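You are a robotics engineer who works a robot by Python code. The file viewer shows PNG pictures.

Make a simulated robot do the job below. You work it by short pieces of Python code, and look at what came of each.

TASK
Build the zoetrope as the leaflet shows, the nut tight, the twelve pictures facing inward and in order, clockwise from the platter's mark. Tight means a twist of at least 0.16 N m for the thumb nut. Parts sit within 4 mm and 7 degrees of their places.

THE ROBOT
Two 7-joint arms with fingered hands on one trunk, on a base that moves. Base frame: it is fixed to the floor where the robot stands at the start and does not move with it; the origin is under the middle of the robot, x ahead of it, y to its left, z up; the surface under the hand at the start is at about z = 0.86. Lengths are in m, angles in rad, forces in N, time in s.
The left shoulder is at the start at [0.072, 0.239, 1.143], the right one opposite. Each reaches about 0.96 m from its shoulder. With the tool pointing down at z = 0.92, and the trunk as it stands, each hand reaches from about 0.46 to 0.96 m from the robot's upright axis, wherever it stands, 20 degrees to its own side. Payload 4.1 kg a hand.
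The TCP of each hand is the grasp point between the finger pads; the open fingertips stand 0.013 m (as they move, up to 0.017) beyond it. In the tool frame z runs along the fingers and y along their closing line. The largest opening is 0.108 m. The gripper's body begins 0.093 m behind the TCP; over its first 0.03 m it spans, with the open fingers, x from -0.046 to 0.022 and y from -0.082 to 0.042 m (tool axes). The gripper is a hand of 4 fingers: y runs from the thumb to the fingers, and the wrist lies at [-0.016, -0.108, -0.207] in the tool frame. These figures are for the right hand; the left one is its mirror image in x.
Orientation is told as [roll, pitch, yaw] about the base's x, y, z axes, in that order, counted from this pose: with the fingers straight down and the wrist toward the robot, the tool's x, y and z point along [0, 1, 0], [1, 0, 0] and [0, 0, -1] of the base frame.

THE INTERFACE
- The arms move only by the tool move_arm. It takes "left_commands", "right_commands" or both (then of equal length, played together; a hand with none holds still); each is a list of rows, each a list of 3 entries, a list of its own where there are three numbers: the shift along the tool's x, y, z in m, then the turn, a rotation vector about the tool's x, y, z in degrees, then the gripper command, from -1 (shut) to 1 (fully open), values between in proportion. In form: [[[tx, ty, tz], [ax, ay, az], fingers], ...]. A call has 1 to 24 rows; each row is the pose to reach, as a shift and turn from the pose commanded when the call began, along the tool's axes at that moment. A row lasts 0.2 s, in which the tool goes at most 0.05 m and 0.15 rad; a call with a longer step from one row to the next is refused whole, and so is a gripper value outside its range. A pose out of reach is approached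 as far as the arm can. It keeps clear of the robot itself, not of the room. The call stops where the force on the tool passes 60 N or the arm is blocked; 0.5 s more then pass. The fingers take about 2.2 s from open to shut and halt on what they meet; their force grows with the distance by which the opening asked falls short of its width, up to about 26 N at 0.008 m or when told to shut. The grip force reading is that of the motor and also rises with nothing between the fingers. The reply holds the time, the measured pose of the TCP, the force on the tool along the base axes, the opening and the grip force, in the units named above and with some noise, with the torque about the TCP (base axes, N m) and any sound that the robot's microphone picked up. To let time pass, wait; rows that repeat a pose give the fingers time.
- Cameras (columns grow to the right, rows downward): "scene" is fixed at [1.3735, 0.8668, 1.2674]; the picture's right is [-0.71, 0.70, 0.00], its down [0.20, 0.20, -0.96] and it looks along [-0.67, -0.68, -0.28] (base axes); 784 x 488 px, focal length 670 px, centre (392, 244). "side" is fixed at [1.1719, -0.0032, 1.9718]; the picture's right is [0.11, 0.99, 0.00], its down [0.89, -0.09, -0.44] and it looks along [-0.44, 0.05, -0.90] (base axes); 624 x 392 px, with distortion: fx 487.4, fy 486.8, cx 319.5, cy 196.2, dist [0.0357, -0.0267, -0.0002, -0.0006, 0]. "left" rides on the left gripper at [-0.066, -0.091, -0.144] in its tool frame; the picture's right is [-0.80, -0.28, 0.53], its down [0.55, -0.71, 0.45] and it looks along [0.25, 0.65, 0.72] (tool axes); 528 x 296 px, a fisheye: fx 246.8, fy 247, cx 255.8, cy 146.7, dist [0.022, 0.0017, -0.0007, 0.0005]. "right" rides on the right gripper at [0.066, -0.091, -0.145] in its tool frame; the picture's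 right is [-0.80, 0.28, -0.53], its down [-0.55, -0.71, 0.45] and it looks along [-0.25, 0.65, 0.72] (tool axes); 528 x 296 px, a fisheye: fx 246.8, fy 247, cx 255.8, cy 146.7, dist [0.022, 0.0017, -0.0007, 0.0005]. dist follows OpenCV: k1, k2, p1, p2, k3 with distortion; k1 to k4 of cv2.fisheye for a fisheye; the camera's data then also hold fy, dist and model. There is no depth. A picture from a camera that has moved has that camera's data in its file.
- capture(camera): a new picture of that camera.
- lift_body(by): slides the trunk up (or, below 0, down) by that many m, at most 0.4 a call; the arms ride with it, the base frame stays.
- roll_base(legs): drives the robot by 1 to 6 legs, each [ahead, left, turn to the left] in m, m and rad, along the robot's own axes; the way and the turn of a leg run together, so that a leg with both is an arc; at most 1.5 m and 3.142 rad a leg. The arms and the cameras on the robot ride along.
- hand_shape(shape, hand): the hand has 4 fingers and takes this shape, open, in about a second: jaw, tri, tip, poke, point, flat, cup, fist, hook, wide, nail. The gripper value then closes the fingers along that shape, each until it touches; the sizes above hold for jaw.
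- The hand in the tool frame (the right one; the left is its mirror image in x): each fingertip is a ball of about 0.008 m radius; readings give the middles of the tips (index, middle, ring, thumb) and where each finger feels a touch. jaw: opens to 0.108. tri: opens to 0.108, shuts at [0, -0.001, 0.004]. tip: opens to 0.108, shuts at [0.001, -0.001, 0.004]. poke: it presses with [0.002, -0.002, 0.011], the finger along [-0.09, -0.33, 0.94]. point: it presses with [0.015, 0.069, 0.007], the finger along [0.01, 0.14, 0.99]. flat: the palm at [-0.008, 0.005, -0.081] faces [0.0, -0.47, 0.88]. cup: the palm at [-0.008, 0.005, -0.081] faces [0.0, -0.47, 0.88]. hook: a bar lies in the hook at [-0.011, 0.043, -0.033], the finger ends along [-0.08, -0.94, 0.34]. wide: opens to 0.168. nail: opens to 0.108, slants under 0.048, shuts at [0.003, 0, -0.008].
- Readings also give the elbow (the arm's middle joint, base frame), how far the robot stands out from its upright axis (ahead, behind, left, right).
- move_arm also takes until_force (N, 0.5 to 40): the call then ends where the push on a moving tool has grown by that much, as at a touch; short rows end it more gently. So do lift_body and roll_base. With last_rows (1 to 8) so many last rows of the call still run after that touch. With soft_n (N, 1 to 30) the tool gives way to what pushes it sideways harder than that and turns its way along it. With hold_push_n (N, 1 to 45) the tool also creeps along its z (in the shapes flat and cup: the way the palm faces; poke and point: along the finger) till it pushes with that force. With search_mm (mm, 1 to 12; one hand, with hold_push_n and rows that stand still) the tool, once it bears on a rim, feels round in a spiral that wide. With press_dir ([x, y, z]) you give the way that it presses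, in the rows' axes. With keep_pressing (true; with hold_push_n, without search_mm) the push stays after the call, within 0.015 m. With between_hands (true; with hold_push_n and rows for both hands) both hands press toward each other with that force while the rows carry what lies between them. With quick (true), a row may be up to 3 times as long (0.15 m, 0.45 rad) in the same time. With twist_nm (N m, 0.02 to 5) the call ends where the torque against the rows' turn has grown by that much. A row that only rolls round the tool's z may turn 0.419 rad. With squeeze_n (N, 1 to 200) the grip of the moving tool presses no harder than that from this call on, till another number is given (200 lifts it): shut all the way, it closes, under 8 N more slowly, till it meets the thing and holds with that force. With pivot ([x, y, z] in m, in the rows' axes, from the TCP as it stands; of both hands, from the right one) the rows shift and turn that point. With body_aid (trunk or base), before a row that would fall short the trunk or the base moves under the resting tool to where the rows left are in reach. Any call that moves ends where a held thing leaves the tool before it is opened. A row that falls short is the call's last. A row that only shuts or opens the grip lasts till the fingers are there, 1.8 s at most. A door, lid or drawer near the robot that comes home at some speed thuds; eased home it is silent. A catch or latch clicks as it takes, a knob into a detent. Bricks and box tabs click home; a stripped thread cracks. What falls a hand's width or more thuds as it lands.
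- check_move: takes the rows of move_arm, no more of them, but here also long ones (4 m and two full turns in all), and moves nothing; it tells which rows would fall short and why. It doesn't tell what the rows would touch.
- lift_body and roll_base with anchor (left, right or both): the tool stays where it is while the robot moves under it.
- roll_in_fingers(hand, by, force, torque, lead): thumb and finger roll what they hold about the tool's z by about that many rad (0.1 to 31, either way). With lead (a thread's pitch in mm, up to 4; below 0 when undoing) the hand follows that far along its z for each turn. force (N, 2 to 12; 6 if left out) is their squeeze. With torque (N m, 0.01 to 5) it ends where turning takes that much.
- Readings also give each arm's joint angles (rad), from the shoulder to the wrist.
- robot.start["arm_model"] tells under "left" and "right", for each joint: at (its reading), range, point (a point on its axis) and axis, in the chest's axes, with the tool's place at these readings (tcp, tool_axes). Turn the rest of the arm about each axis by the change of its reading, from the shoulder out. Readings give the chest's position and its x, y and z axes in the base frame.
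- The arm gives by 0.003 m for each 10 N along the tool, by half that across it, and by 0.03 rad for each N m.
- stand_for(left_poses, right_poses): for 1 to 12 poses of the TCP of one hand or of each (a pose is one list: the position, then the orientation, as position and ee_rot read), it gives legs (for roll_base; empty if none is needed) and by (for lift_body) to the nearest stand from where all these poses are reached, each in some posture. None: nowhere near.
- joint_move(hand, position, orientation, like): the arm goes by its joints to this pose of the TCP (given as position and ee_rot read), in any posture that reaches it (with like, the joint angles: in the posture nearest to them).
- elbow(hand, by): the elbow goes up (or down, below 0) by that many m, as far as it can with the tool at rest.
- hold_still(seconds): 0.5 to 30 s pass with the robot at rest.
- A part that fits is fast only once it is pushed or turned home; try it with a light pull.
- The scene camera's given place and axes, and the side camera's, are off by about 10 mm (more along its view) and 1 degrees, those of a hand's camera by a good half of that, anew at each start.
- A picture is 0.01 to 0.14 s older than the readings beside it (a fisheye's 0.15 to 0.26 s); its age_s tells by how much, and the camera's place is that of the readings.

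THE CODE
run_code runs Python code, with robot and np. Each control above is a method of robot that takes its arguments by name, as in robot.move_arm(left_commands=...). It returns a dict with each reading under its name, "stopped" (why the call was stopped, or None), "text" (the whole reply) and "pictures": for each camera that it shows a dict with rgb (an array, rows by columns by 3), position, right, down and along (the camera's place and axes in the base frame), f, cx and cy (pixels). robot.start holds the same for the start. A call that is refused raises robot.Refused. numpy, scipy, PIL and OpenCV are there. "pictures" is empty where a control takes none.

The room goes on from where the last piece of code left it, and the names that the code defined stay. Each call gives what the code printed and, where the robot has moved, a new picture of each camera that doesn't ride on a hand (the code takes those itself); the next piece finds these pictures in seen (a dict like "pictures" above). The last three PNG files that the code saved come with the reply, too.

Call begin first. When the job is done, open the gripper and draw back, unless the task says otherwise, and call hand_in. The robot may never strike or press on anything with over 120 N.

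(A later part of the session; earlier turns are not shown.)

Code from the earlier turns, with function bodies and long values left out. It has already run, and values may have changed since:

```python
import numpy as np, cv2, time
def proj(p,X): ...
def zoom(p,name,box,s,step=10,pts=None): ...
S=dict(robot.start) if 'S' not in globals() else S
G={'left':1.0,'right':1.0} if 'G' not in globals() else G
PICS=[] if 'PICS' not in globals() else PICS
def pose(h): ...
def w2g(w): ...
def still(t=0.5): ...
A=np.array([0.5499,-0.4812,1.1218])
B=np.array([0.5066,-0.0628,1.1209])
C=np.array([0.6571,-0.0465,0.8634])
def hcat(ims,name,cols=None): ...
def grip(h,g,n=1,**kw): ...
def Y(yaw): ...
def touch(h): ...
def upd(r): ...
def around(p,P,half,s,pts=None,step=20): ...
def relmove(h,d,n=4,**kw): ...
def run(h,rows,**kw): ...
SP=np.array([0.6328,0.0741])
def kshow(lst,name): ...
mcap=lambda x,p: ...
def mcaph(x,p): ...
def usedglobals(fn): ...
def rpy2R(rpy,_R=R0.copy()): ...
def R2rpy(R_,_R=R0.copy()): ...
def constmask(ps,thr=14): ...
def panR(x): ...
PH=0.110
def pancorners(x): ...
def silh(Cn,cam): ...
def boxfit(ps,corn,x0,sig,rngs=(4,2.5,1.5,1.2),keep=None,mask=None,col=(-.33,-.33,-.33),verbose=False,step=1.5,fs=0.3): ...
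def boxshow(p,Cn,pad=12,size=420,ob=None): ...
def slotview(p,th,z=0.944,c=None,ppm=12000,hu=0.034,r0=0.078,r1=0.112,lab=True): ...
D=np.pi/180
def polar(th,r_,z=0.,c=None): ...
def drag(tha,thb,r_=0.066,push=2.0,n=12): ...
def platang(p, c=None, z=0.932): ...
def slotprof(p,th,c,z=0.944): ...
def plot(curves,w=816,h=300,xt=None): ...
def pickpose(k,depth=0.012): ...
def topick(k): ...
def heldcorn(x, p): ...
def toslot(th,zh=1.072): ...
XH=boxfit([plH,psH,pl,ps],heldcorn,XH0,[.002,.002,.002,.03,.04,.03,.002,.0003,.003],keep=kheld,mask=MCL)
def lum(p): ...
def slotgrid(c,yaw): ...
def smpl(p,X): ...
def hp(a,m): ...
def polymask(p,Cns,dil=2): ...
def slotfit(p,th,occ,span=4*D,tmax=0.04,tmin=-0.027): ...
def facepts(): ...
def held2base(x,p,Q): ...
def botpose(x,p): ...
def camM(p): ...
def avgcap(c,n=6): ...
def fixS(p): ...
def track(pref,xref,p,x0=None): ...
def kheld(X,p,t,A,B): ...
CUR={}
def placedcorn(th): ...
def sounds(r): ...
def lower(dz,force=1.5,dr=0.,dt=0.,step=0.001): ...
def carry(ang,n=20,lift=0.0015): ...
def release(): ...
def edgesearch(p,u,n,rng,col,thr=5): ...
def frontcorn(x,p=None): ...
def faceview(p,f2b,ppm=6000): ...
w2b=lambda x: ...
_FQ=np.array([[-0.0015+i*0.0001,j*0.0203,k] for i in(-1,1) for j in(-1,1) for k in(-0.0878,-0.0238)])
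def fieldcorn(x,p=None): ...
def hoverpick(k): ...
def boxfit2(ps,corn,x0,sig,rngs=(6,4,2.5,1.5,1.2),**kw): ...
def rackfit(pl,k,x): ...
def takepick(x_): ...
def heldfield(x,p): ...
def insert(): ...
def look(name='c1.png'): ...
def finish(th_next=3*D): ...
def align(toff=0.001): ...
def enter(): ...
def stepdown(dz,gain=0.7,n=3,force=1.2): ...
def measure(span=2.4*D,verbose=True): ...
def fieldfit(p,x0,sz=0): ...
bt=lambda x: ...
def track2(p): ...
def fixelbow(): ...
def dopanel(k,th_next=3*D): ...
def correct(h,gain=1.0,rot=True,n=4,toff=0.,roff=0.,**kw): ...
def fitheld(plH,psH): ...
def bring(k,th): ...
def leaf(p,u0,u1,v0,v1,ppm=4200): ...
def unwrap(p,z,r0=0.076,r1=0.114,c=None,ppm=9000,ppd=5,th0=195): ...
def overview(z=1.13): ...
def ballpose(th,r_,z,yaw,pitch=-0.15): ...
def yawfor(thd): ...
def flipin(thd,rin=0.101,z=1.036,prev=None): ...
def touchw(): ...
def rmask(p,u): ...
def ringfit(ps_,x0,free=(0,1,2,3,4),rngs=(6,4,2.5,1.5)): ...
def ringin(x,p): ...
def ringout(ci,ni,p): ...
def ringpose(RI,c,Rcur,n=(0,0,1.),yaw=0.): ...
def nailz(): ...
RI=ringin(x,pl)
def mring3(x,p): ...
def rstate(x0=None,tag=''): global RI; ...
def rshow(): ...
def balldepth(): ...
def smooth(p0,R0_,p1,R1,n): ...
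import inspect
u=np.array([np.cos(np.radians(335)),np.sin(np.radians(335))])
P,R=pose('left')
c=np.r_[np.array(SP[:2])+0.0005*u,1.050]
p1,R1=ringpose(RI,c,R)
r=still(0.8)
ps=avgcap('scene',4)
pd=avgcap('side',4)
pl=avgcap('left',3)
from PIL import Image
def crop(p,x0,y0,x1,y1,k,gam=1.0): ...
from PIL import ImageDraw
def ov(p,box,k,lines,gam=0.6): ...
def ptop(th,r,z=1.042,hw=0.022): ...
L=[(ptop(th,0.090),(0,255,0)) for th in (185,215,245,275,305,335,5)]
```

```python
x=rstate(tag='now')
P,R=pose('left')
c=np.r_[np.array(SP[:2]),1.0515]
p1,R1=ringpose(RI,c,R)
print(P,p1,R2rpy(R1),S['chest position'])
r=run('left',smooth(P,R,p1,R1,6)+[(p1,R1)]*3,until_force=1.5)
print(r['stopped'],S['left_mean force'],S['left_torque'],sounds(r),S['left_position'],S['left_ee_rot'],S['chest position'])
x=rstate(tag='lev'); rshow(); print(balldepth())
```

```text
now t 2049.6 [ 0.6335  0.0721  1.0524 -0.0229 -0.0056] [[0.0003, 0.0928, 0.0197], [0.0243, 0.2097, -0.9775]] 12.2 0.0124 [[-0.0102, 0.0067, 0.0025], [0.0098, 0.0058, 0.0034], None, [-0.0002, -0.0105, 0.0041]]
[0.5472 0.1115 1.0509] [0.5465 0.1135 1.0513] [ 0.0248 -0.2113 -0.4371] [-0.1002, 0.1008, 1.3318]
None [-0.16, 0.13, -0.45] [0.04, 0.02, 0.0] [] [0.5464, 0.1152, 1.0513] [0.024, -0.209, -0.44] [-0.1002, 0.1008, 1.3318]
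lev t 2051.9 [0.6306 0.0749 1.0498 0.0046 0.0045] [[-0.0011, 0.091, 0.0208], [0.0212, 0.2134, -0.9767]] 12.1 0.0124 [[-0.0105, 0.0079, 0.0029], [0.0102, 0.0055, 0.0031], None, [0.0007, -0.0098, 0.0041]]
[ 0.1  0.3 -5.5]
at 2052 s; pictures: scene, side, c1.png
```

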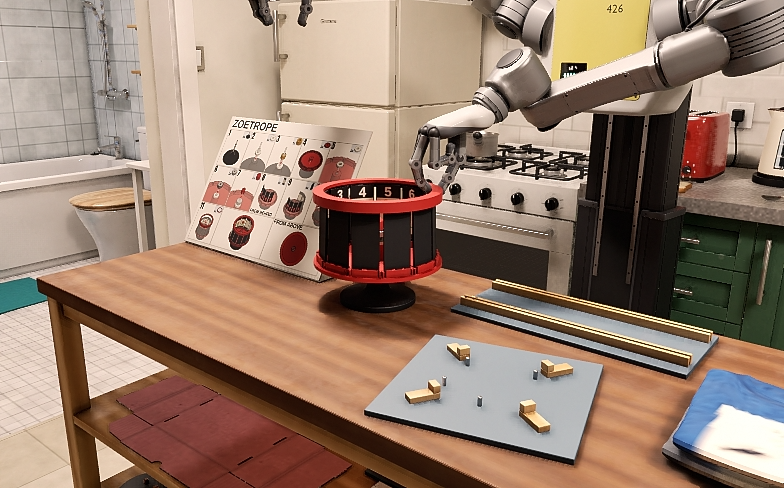

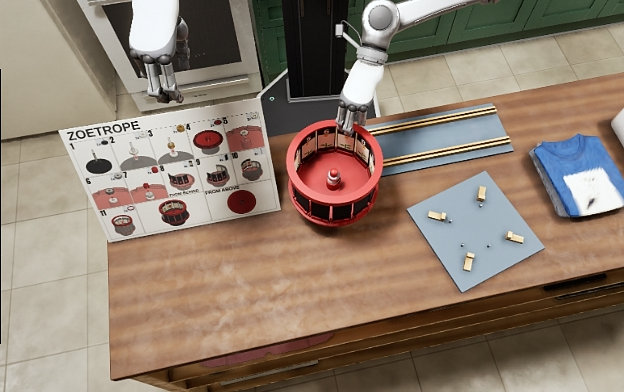

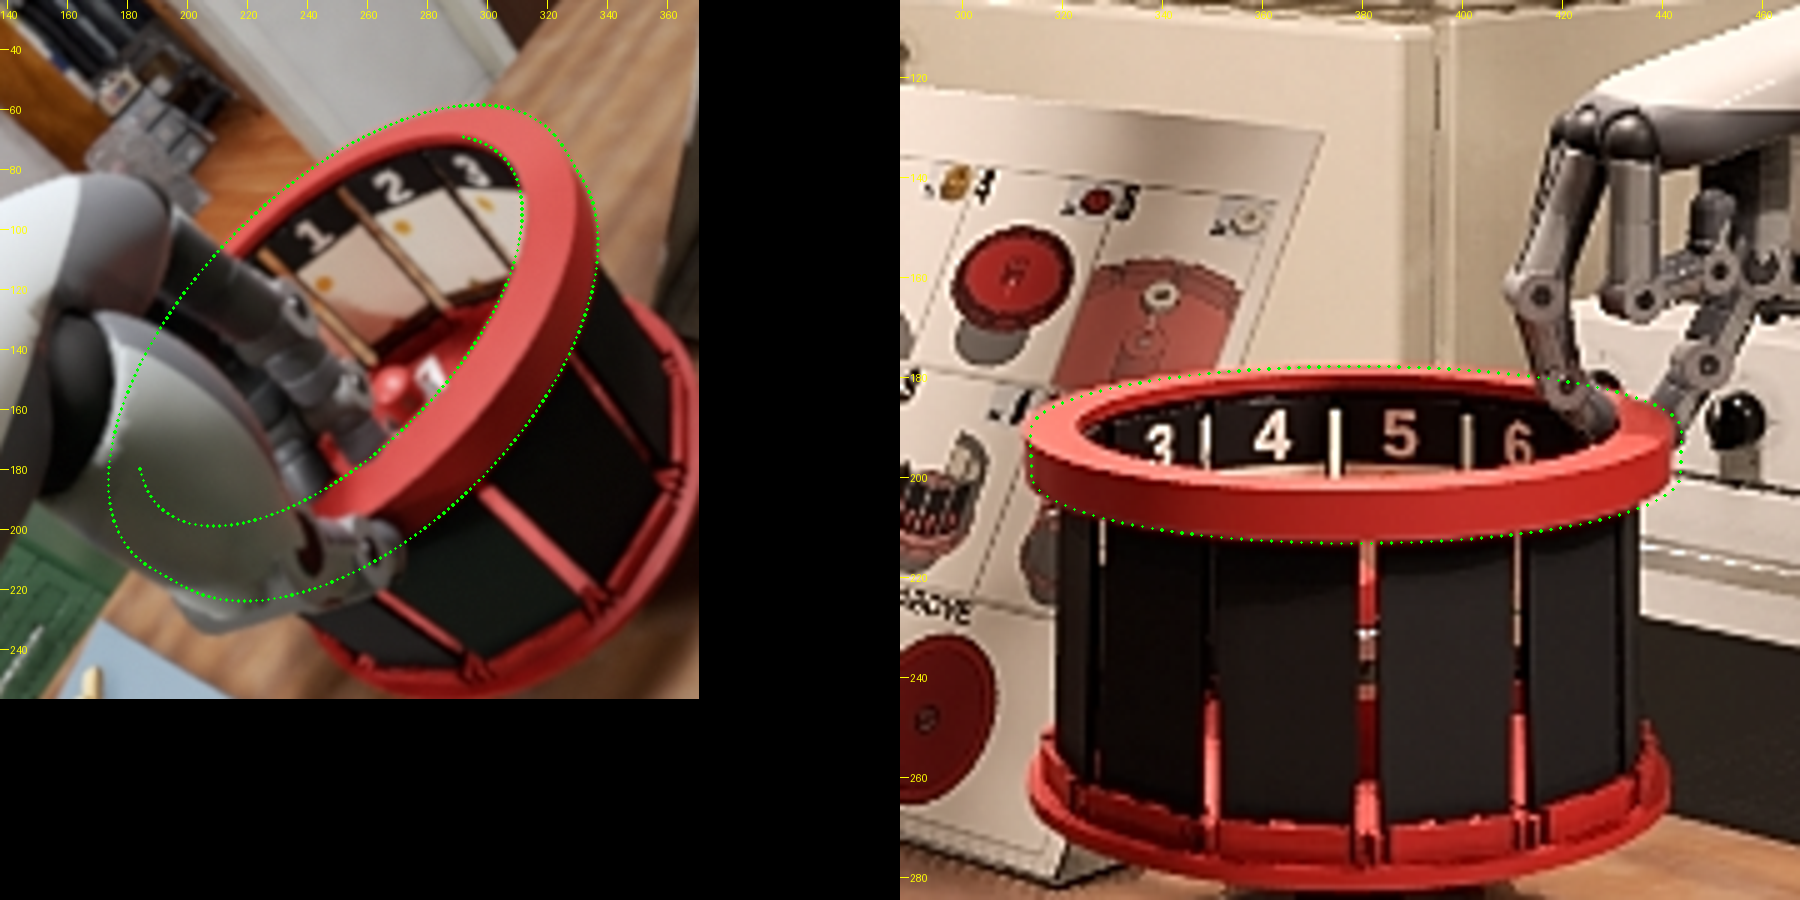

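```python
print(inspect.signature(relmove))
rows=[[list(R1.T@np.array([0,0,-dz])),[0,0,0],G['left']] for dz in (0.0005,0.001,0.0015,0.002,0.0025,0.003,0.0035,0.004,0.004,0.004,0.004)]
r=upd(robot.move_arm(left_commands=rows,until_force=1.2))
print(r['stopped'],S['left_mean force'],S['left_torque'],sounds(r),S['left_position'],S['left_ee_rot'],S['chest position'])
x=rstate(tag='seat'); rshow(); print(balldepth())
print(np.round(ringfit([CUR['rs'],avgcap('side',2)],x),4))
```

```text
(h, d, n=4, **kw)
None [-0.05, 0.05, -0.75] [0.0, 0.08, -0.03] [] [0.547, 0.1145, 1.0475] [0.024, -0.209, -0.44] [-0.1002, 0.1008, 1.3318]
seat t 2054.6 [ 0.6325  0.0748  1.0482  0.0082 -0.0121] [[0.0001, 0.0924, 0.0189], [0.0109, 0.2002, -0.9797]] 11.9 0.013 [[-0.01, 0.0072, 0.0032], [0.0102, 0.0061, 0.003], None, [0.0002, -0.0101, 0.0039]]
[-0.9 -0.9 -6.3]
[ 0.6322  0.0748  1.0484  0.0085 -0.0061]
at 2055 s; pictures: scene, side, c1.png
```

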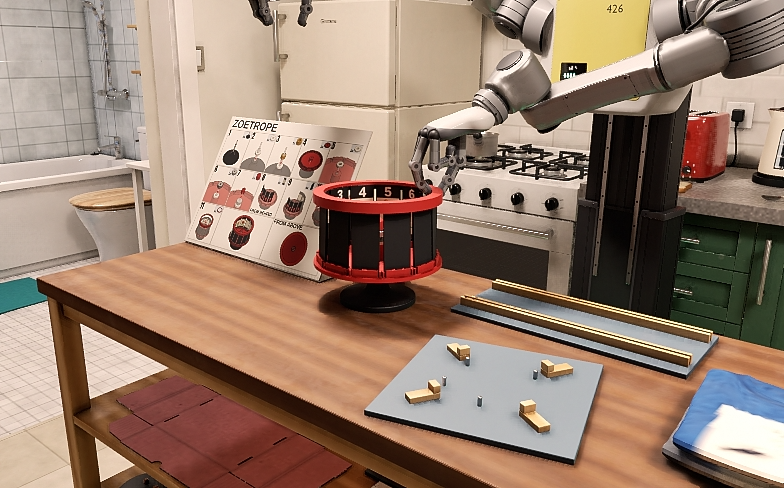

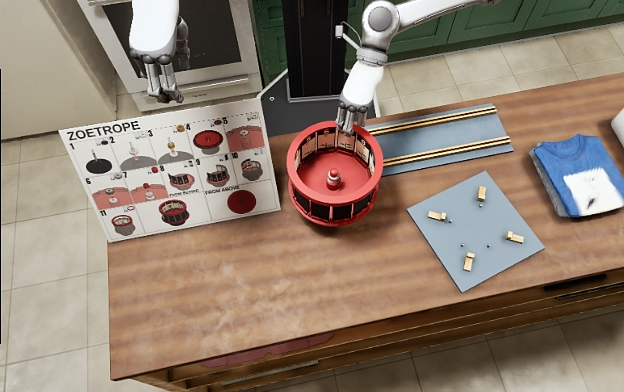

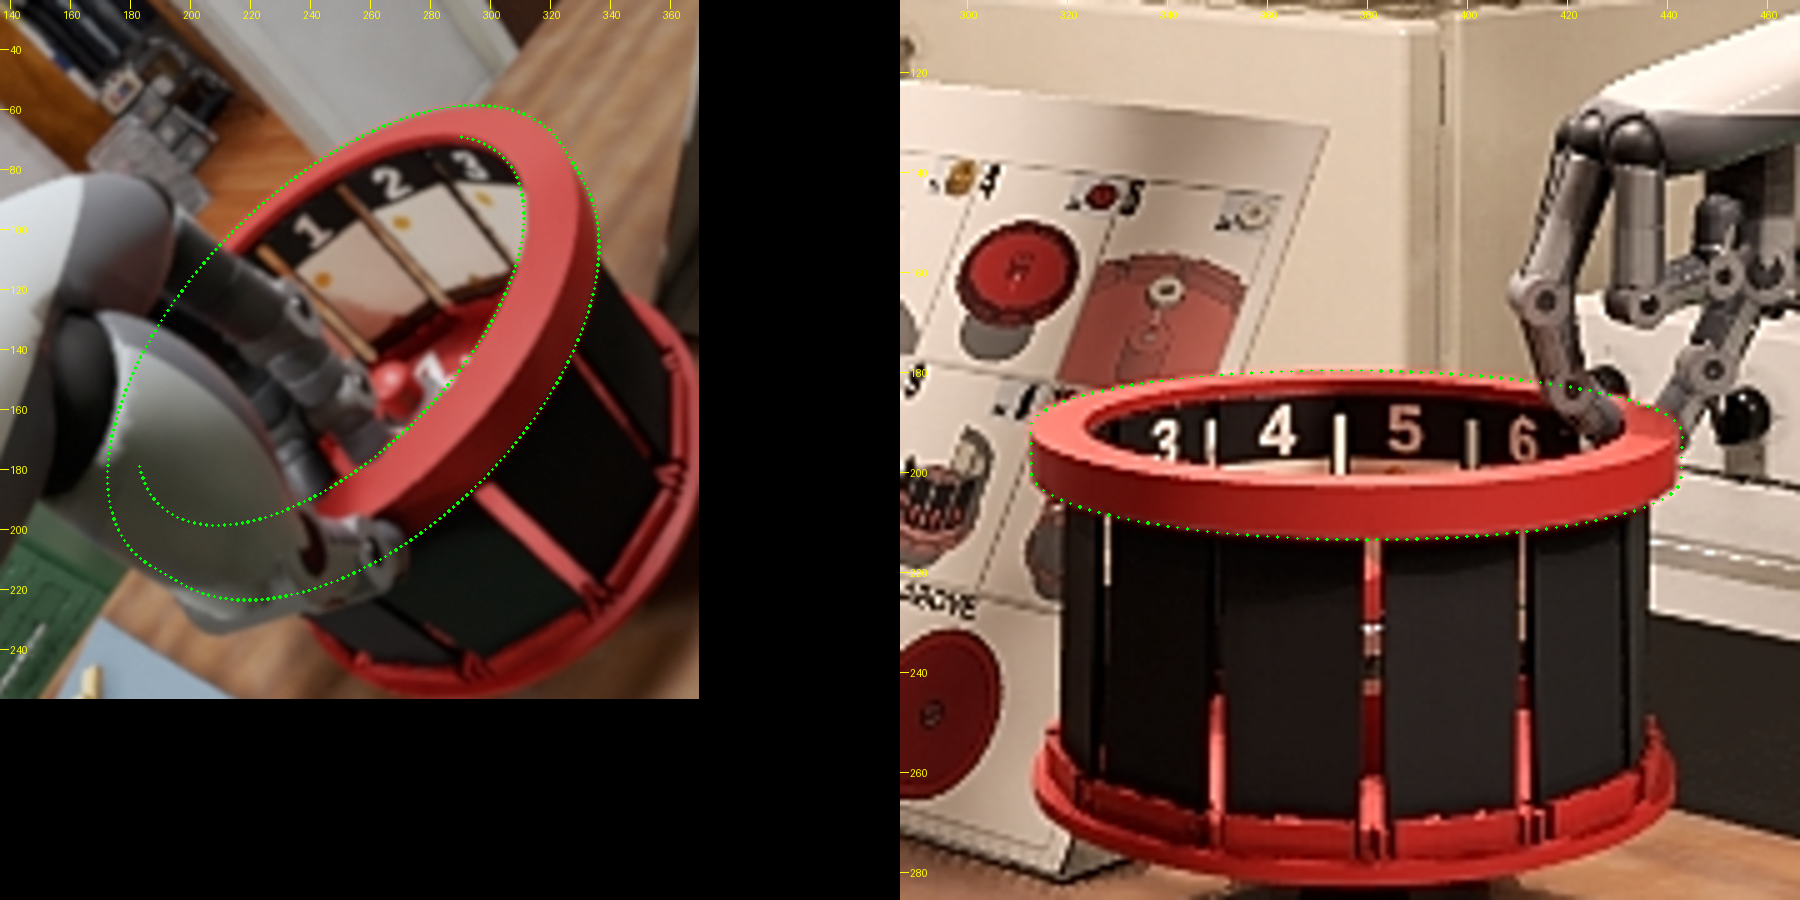

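```python
rows=[[list(R1.T@np.array([0,0,-dz])),[0,0,0],G['left']] for dz in (0.0004,0.0008,0.0012,0.0016,0.002,0.002,0.002,0.002,0.002)]
r=upd(robot.move_arm(left_commands=rows,until_force=1.2))
print(r['stopped'],S['left_mean force'],S['left_torque'],sounds(r),S['left_position'],S['left_ee_rot'],S['chest position'])
x=rstate(tag='seat'); rshow(); print(balldepth())
print(np.round(ringfit([CUR['rs'],avgcap('side',2)],x),4))
```

```text
None [-0.07, -0.15, -0.15] [-0.01, 0.05, 0.01] [] [0.5457, 0.1146, 1.045] [0.021, -0.21, -0.44] [-0.1003, 0.1008, 1.3318]
seat t 2056.9 [ 0.6327  0.0733  1.0469 -0.0106 -0.0066] [[-0.0007, 0.0946, 0.0182], [0.0274, 0.1982, -0.9798]] 12.4 0.013 [[-0.0096, 0.0065, 0.003], [0.0101, 0.0058, 0.0031], None, [-0.0002, -0.0104, 0.0037]]
[-2.  -1.6 -7.1]
[ 0.6316  0.0739  1.0468 -0.0077 -0.0005]
at 2057 s; pictures: scene, side, c1.png
```

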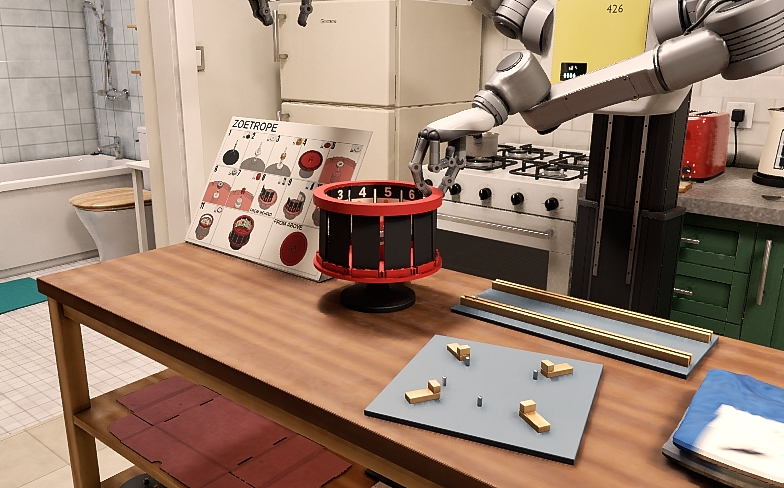

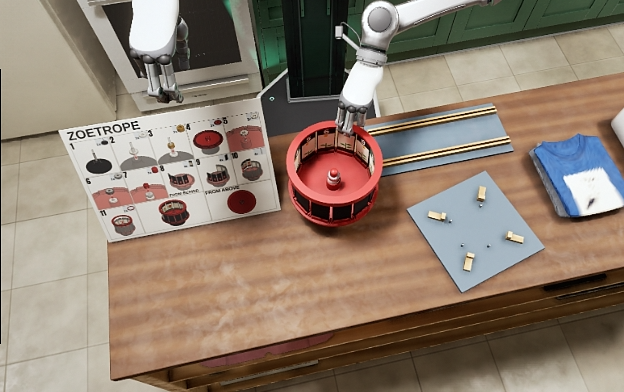

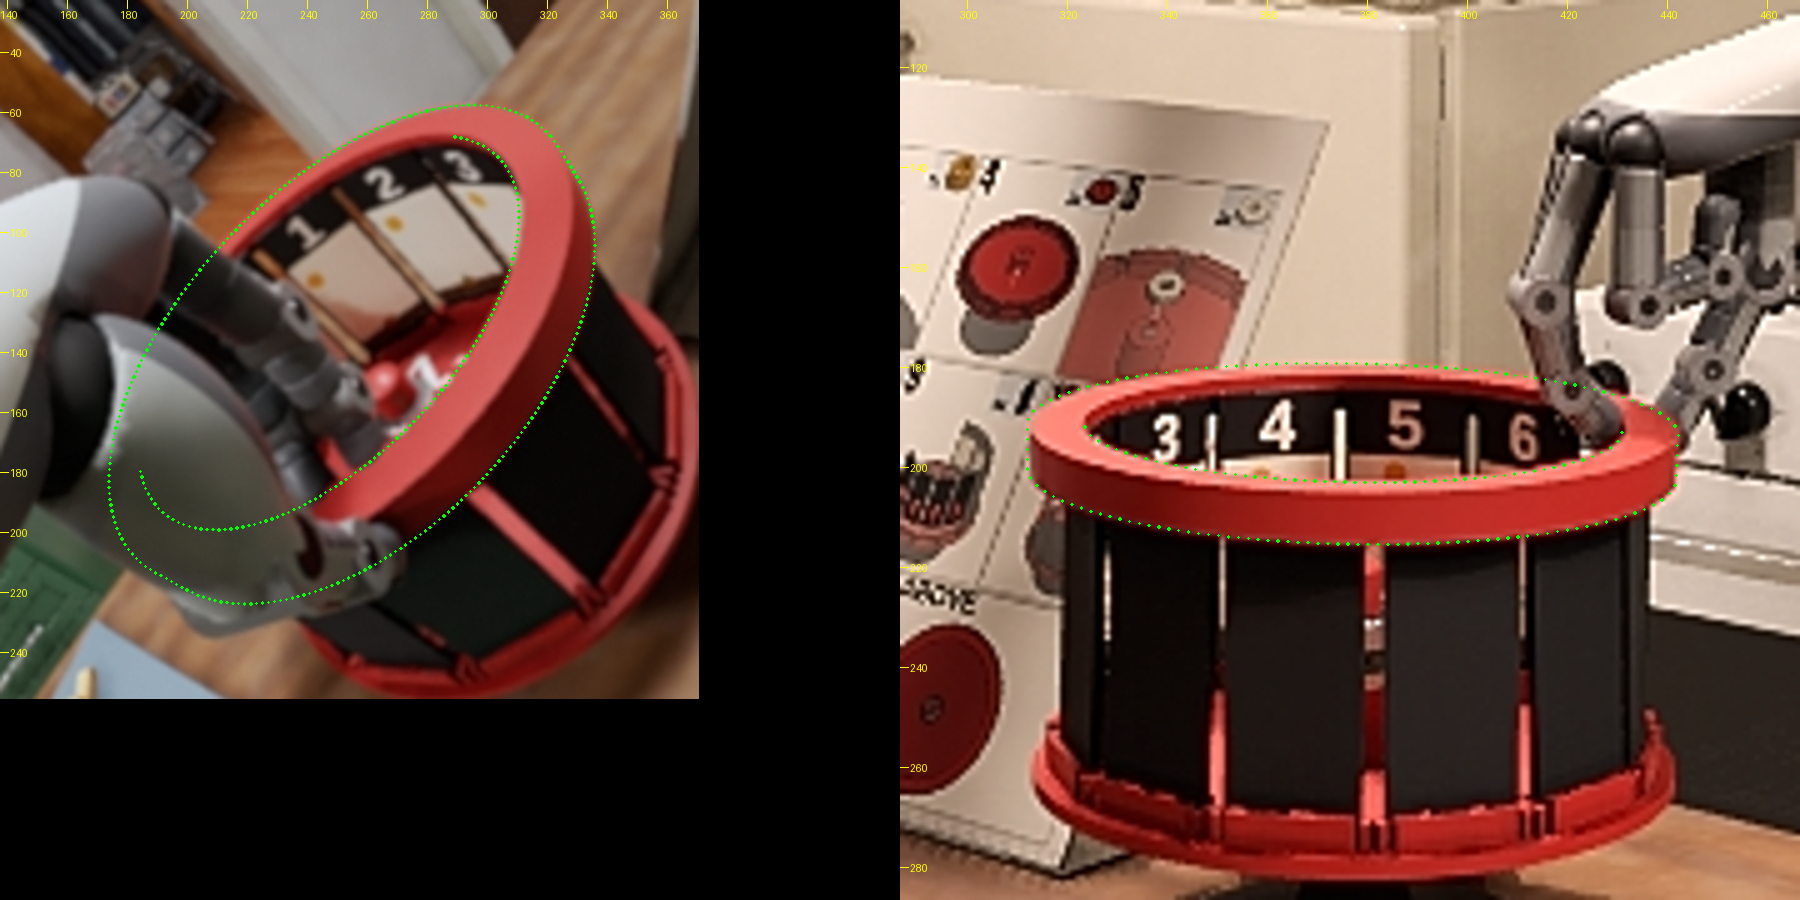

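```python
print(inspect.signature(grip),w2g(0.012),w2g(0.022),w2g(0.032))
G['left']=w2g(0.020)
r=upd(robot.move_arm(left_commands=[[[0,0,0],[0,0,0],G['left']]]*3))
print(S['left_gripper_width'],S['left_gripper_force'],touch('left'),S['left_fingertips'],sounds(r))
G['left']=w2g(0.034)
r=upd(robot.move_arm(left_commands=[[[0,0,0],[0,0,0],G['left']]]*3))
print(S['left_gripper_width'],S['left_gripper_force'],touch('left'),S['left_fingertips'],sounds(r),S['left_mean force'])
x=rstate(x0=x,tag='open'); rshow()
print(np.round(ringfit([CUR['rs'],avgcap('side',2)],x),4))
```

```text
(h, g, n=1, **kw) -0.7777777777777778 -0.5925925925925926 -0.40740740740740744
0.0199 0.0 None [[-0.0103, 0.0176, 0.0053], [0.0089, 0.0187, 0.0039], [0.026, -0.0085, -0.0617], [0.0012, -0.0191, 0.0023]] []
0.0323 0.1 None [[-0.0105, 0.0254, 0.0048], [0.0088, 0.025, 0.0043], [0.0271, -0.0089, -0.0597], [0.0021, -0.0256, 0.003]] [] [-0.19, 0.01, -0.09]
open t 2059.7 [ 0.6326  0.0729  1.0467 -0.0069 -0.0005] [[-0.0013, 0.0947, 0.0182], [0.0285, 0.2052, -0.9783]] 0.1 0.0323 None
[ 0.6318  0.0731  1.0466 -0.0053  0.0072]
at 2060 s; pictures: scene, side, c1.png
```

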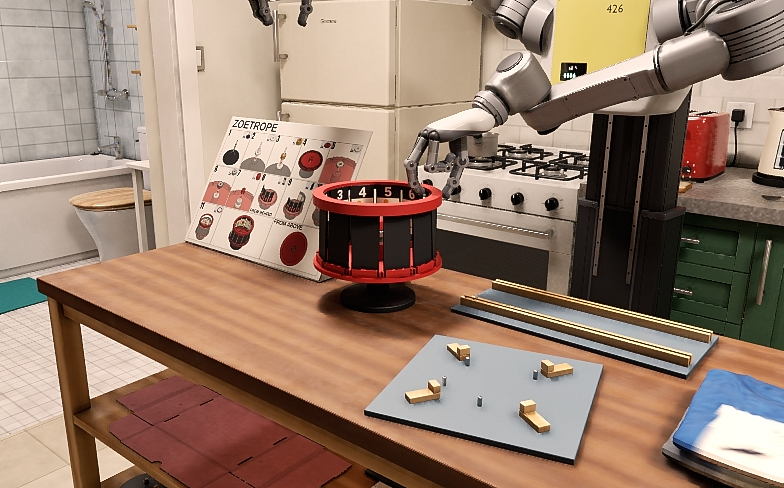

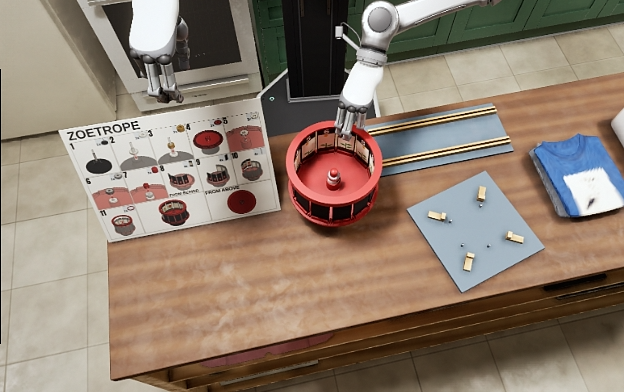

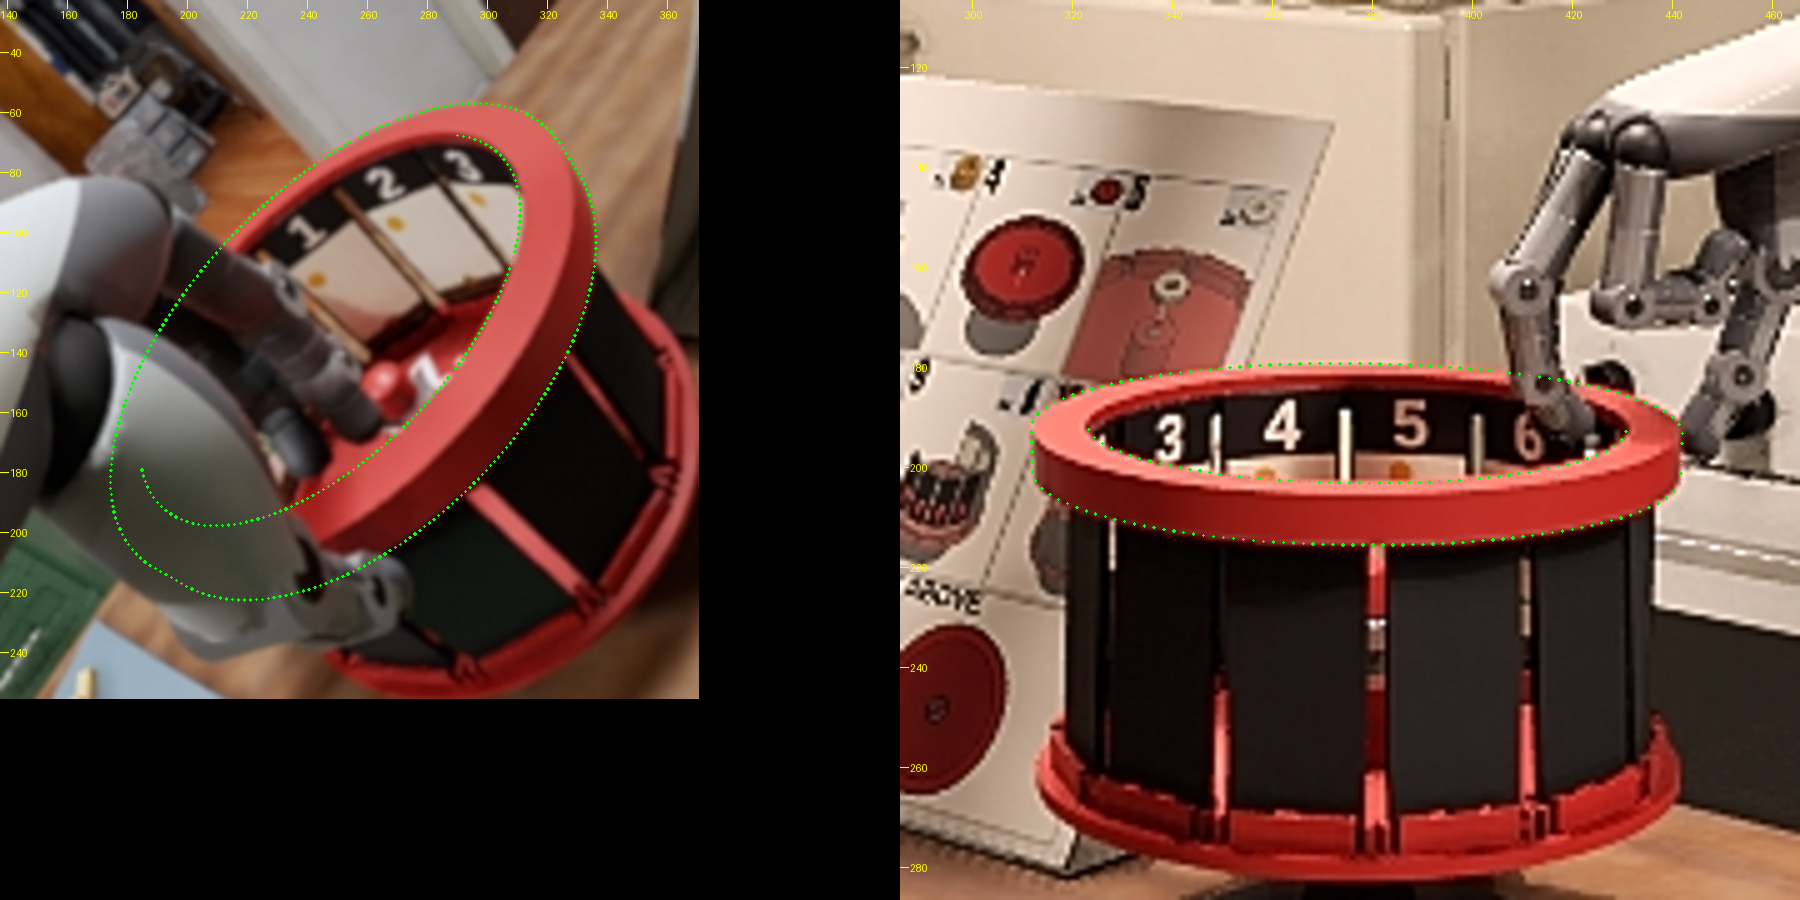

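```python
P,R=pose('left')
r=run('left',[(P+[0,0,dz],R) for dz in (0.002,0.005,0.010,0.017,0.026,0.037,0.05,0.06,0.067,0.07)],until_force=2.0)
print(r['stopped'],sounds(r),S['left_position'])
po=overview(1.14)
ps=avgcap('scene',3); pd=avgcap('side',3)
x=ringfit([po,ps,pd],x); print(np.round(x,4), SP)
print(np.round(ringfit([po],x),4))
Image.fromarray(np.array(po['rgb']).astype(np.uint8)).resize((1584,888),Image.BICUBIC).save('c1.png')
crop(ps,300,160,455,320,8,0.6).save('c2.png')
crop(pd,275,105,395,235,9,0.7).save('c3.png')
```

```text
None [] [0.547, 0.1144, 1.1156]
[ 0.6324  0.0731  1.0479 -0.0173  0.0047] [0.6328 0.0741]
[ 0.632   0.0729  1.0485 -0.0101  0.0016]
at 2066 s; pictures: scene, side, c1.png, c2.png, c3.png
```

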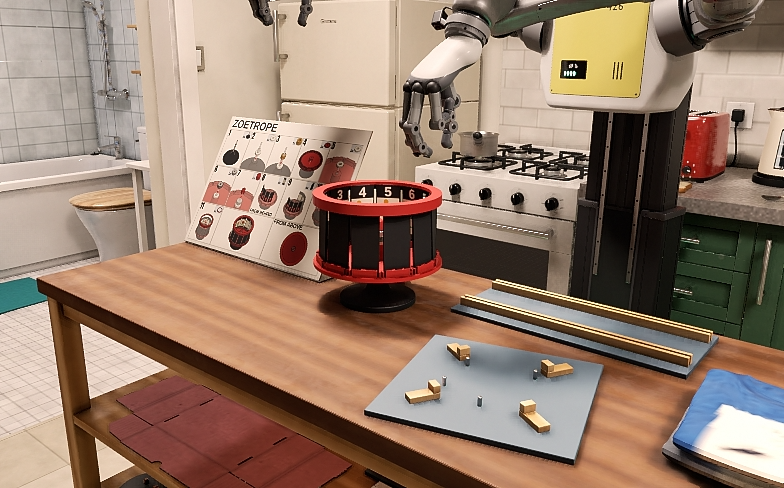

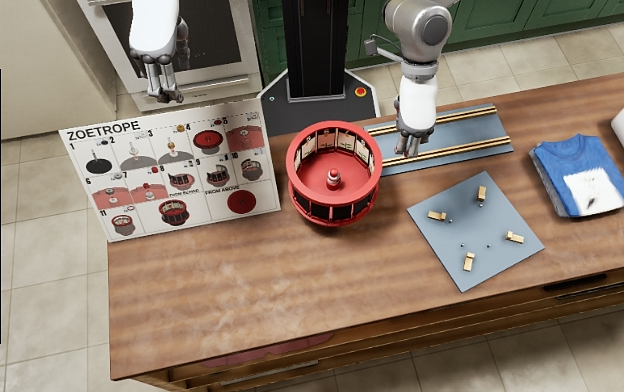

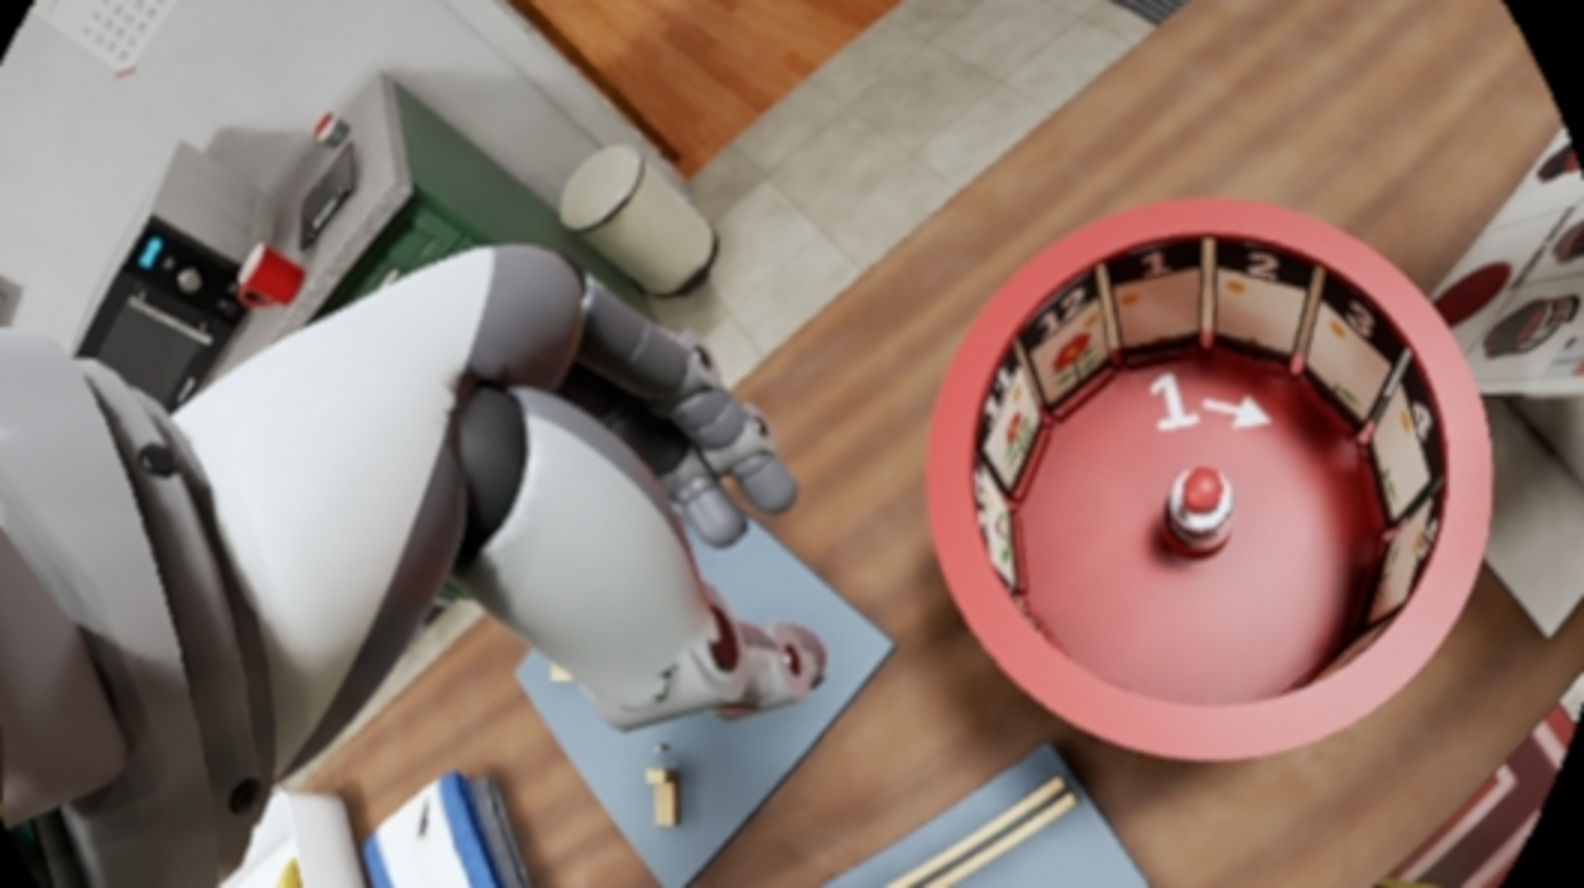

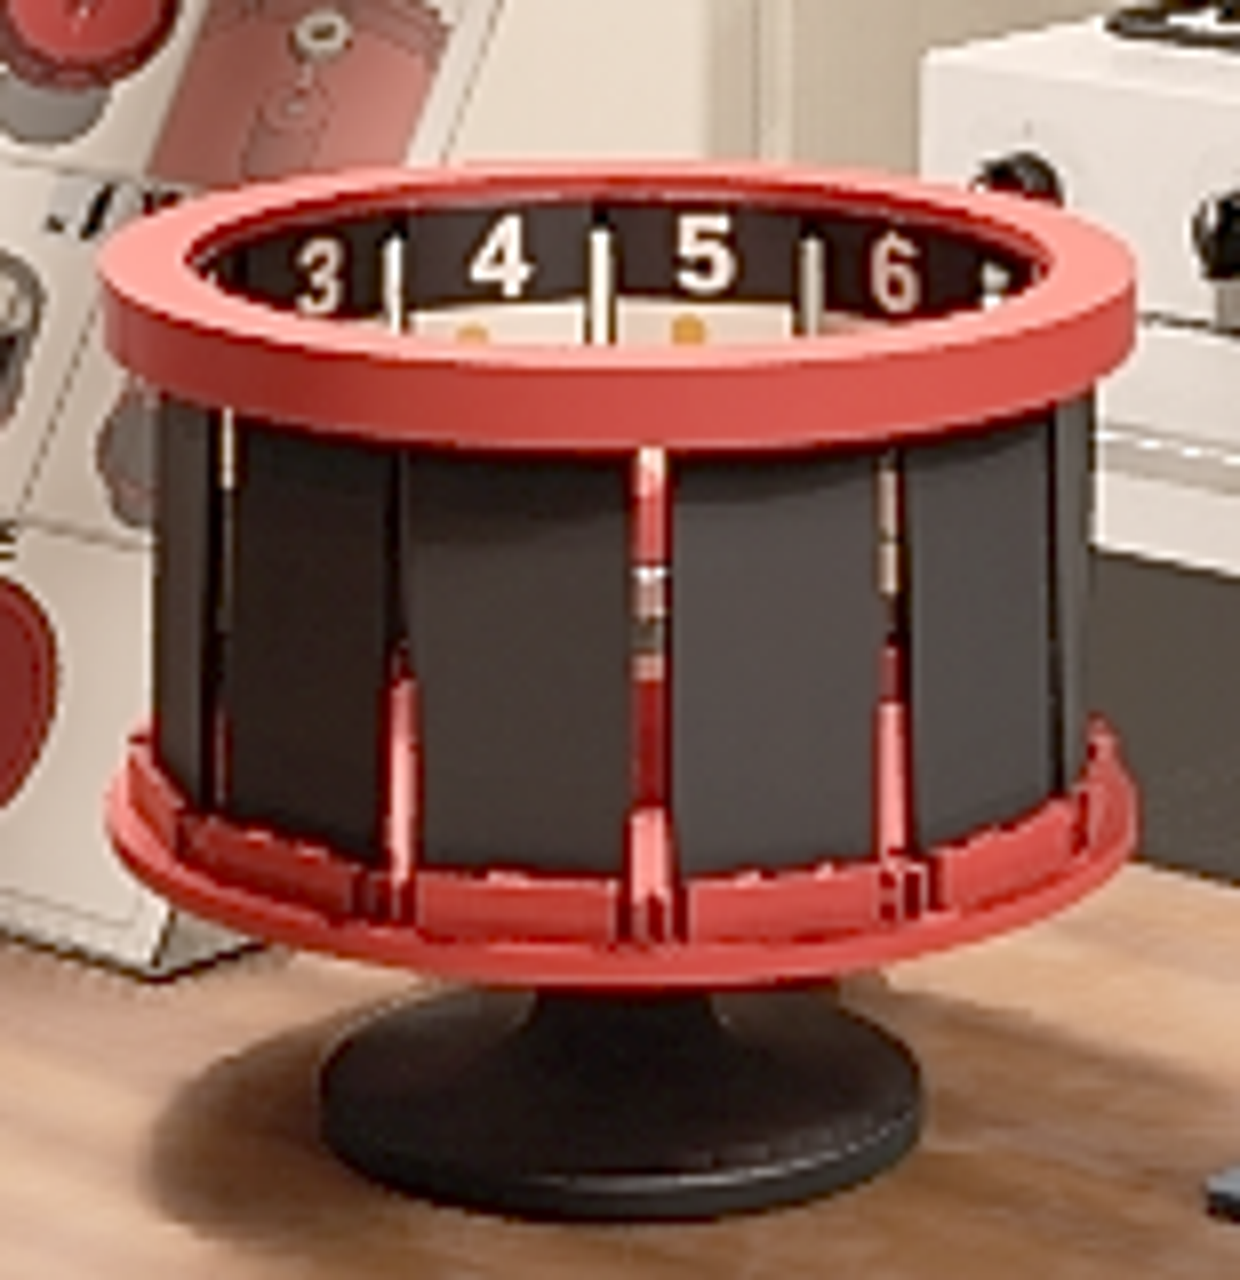

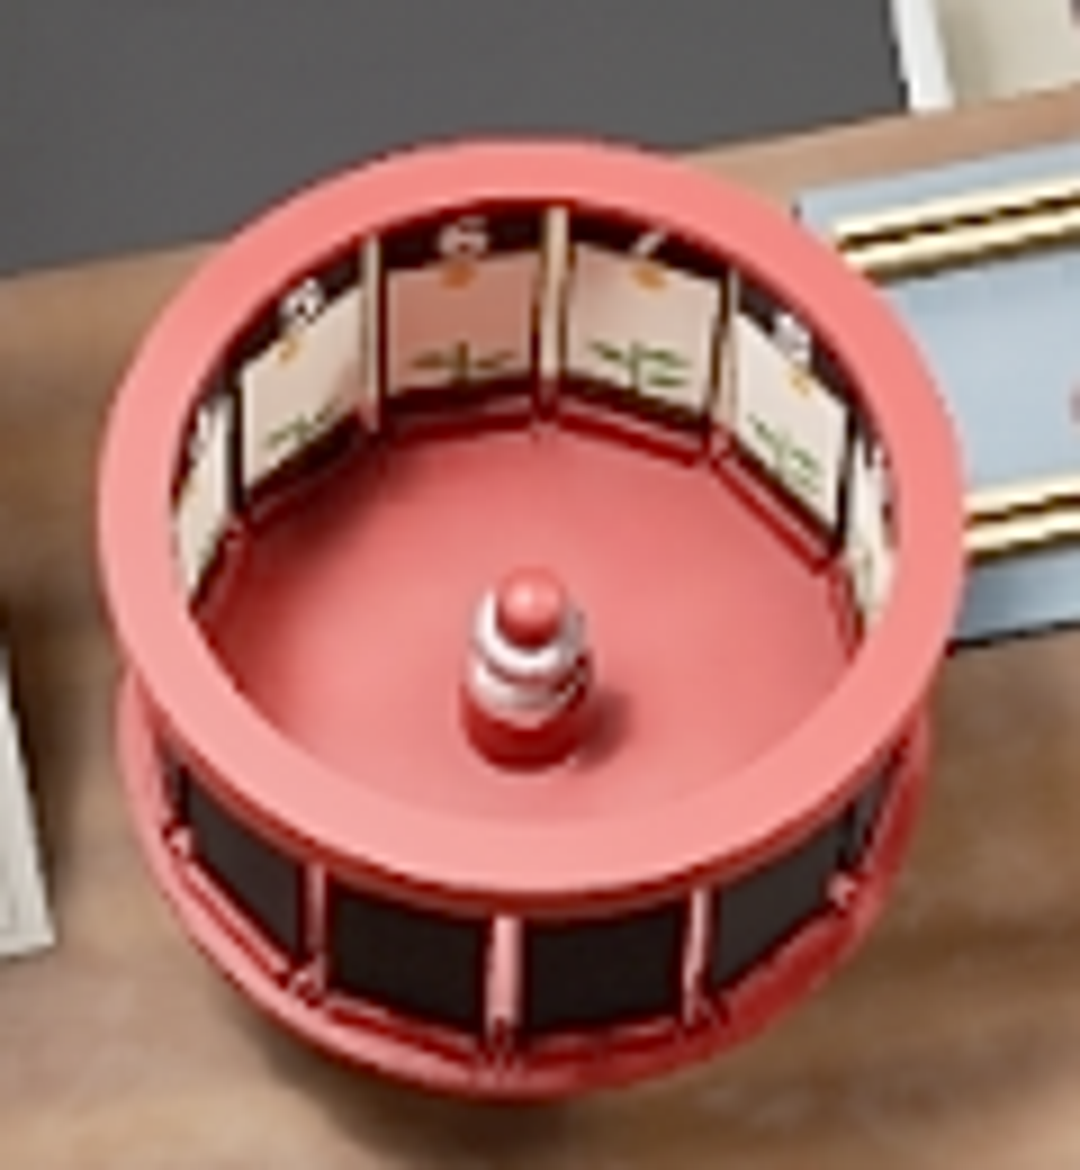

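```python
import os
print(type(PICS),len(PICS), list(PICS)[:20] if isinstance(PICS,dict) else '')
print(sorted(os.listdir('.')))
print(A,B,C,PH)
print(CUR['x'],XH if len(np.ravel(XH))<12 else '')
cand=[(k,v) for k,v in globals().items() if isinstance(v,dict) and 'rgb' in v]
mid=(A+C)/2
for k,v in cand:
    d=mid-np.array(v['position']); 
    print(k,np.round(v['position'],2),round(float(d@np.array(v['along'])/np.linalg.norm(d)),2),round(float(np.linalg.norm(d)),2),end=' | ')
```

```text
<class 'list'> 104 
['.link', '.mark', '.new', '.shown', 'a.png', 'b.png', 'c.png', 'c1.png', 'c2.png', 'c3.png', 'lib1.py', 'lib2.py', 'lib3.py', 'lib4.py', 'm.png', 'now.json', 'o.png', 'p11.png', 'p3.png', 'p5.png', 'p6.png', 'p7.png', 'p8.png', 'p9.png', 'pics', 'pics.pkl', 'printed.txt', 'rv.png', 'u.png']
[ 0.5499 -0.4812  1.1218] [ 0.5066 -0.0628  1.1209] [ 0.6571 -0.0465  0.8634] 0.11
[-0.0009 -0.0005  0.0083  0.0868  0.0827  0.0241  0.0435  0.003   0.11  ] [-0.0038 -0.0016  0.0063  0.0109  0.0381  0.0099  0.0437  0.0029  0.1074]
v [ 1.17 -0.    1.97] 0.96 1.16 | sc [1.37 0.86 1.27] 0.98 1.39 | sd [1.18 0.   1.98] 0.96 1.17 | pl [0.4  0.11 1.18] 0.67 0.46 | pr [0.57 0.06 1.28] 0.72 0.44 | s_ [1.37 0.86 1.27] 0.98 1.39 | p0 [0.61 0.34 1.05] 0.14 0.61 | pl_ [0.5  0.36 1.17] 0.94 0.66 | d_ [1.18 0.   1.98] 0.96 1.17 | pr_ [0.59 0.17 1.19] 0.8 0.48 | s0 [1.37 0.86 1.27] 0.98 1.39 | ps [1.37 0.86 1.27] 0.98 1.39 | pd_ [1.18 0.   1.98] 0.96 1.17 | PCAP0 [1.37 0.86 1.27] 0.98 1.39 | ps2 [1.37 0.86 1.27] 0.98 1.39 | ps3 [1.37 0.86 1.27] 0.98 1.39 | p_ [0.6  0.41 1.12] -0.17 0.69 | pb [0.6  0.43 1.17] -0.06 0.72 | pA [1.37 0.86 1.27] 0.98 1.39 | pB [1.18 0.   1.98] 0.96 1.17 | pL [0.63 0.01 1.21] 0.21 0.35 | TPL [0.63 0.01 1.21] 0.21 0.35 | plH [0.63 0.   1.31] 0.31 0.42 | psH [1.37 0.86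 1.27] 0.98 1.39 | q_ [0.63 0.01 1.22] 0.2 0.36 | sc0 [1.37 0.86 1.27] 0.98 1.39 | DS [1.37 0.86 1.27] 0.98 1.39 | DD [1.18 0.   1.98] 0.96 1.17 | pa [0.57 0.32 1.18] -0.1 0.61 | po [0.56 0.14 1.3 ] 0.34 0.51 | pdn [1.18 0.   1.98] 0.96 1.17 | pd [1.18 0.   1.98] 0.96 1.17 |
at 2066 s; pictures: none, as the robot has not moved
```

```python
eu=(B-A)/np.linalg.norm(B-A); ev_=(C-B)-((C-B)@eu)*eu; ev_/=np.linalg.norm(ev_); nn=np.cross(eu,ev_); nn*=np.sign(nn[0])
tg=A+0.10*eu+0.245*ev_
sc_=[]
for i,p in enumerate(PICS):
    p=p if isinstance(p,dict) else [q for q in p if isinstance(q,dict)][0]
    if 'rgb' not in p: continue
    d=np.array(p['position'])-tg; dist=np.linalg.norm(d); uv=np.array(proj(p,tg[None]))[0]; h,w=p['rgb'].shape[:2]
    if d@nn>0 and -d@np.array(p['along'])>0 and 20<uv[0]<w-20 and 20<uv[1]<h-20: sc_.append((p['f']/dist*np.sqrt(d@nn/dist),i))
sc_.sort(reverse=True); print(sc_[:8])
ims=[leaf(PICS[i],0.0,0.22,0.185,0.30,4200) for _,i in sc_[:4]]
hcat(ims,'c1.png',cols=2)
```

```text
[(np.float64(358.9944512673699), 39), (np.float64(358.9944512673699), 36), (np.float64(354.8033959496987), 41), (np.float64(354.8033959496987), 38), (np.float64(180.47652141968442), 70), (np.float64(176.4266323897126), 68), (np.float64(159.0465924052119), 93), (np.float64(157.41427681016614), 78)]
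at 2066 s; pictures: c1.png
```

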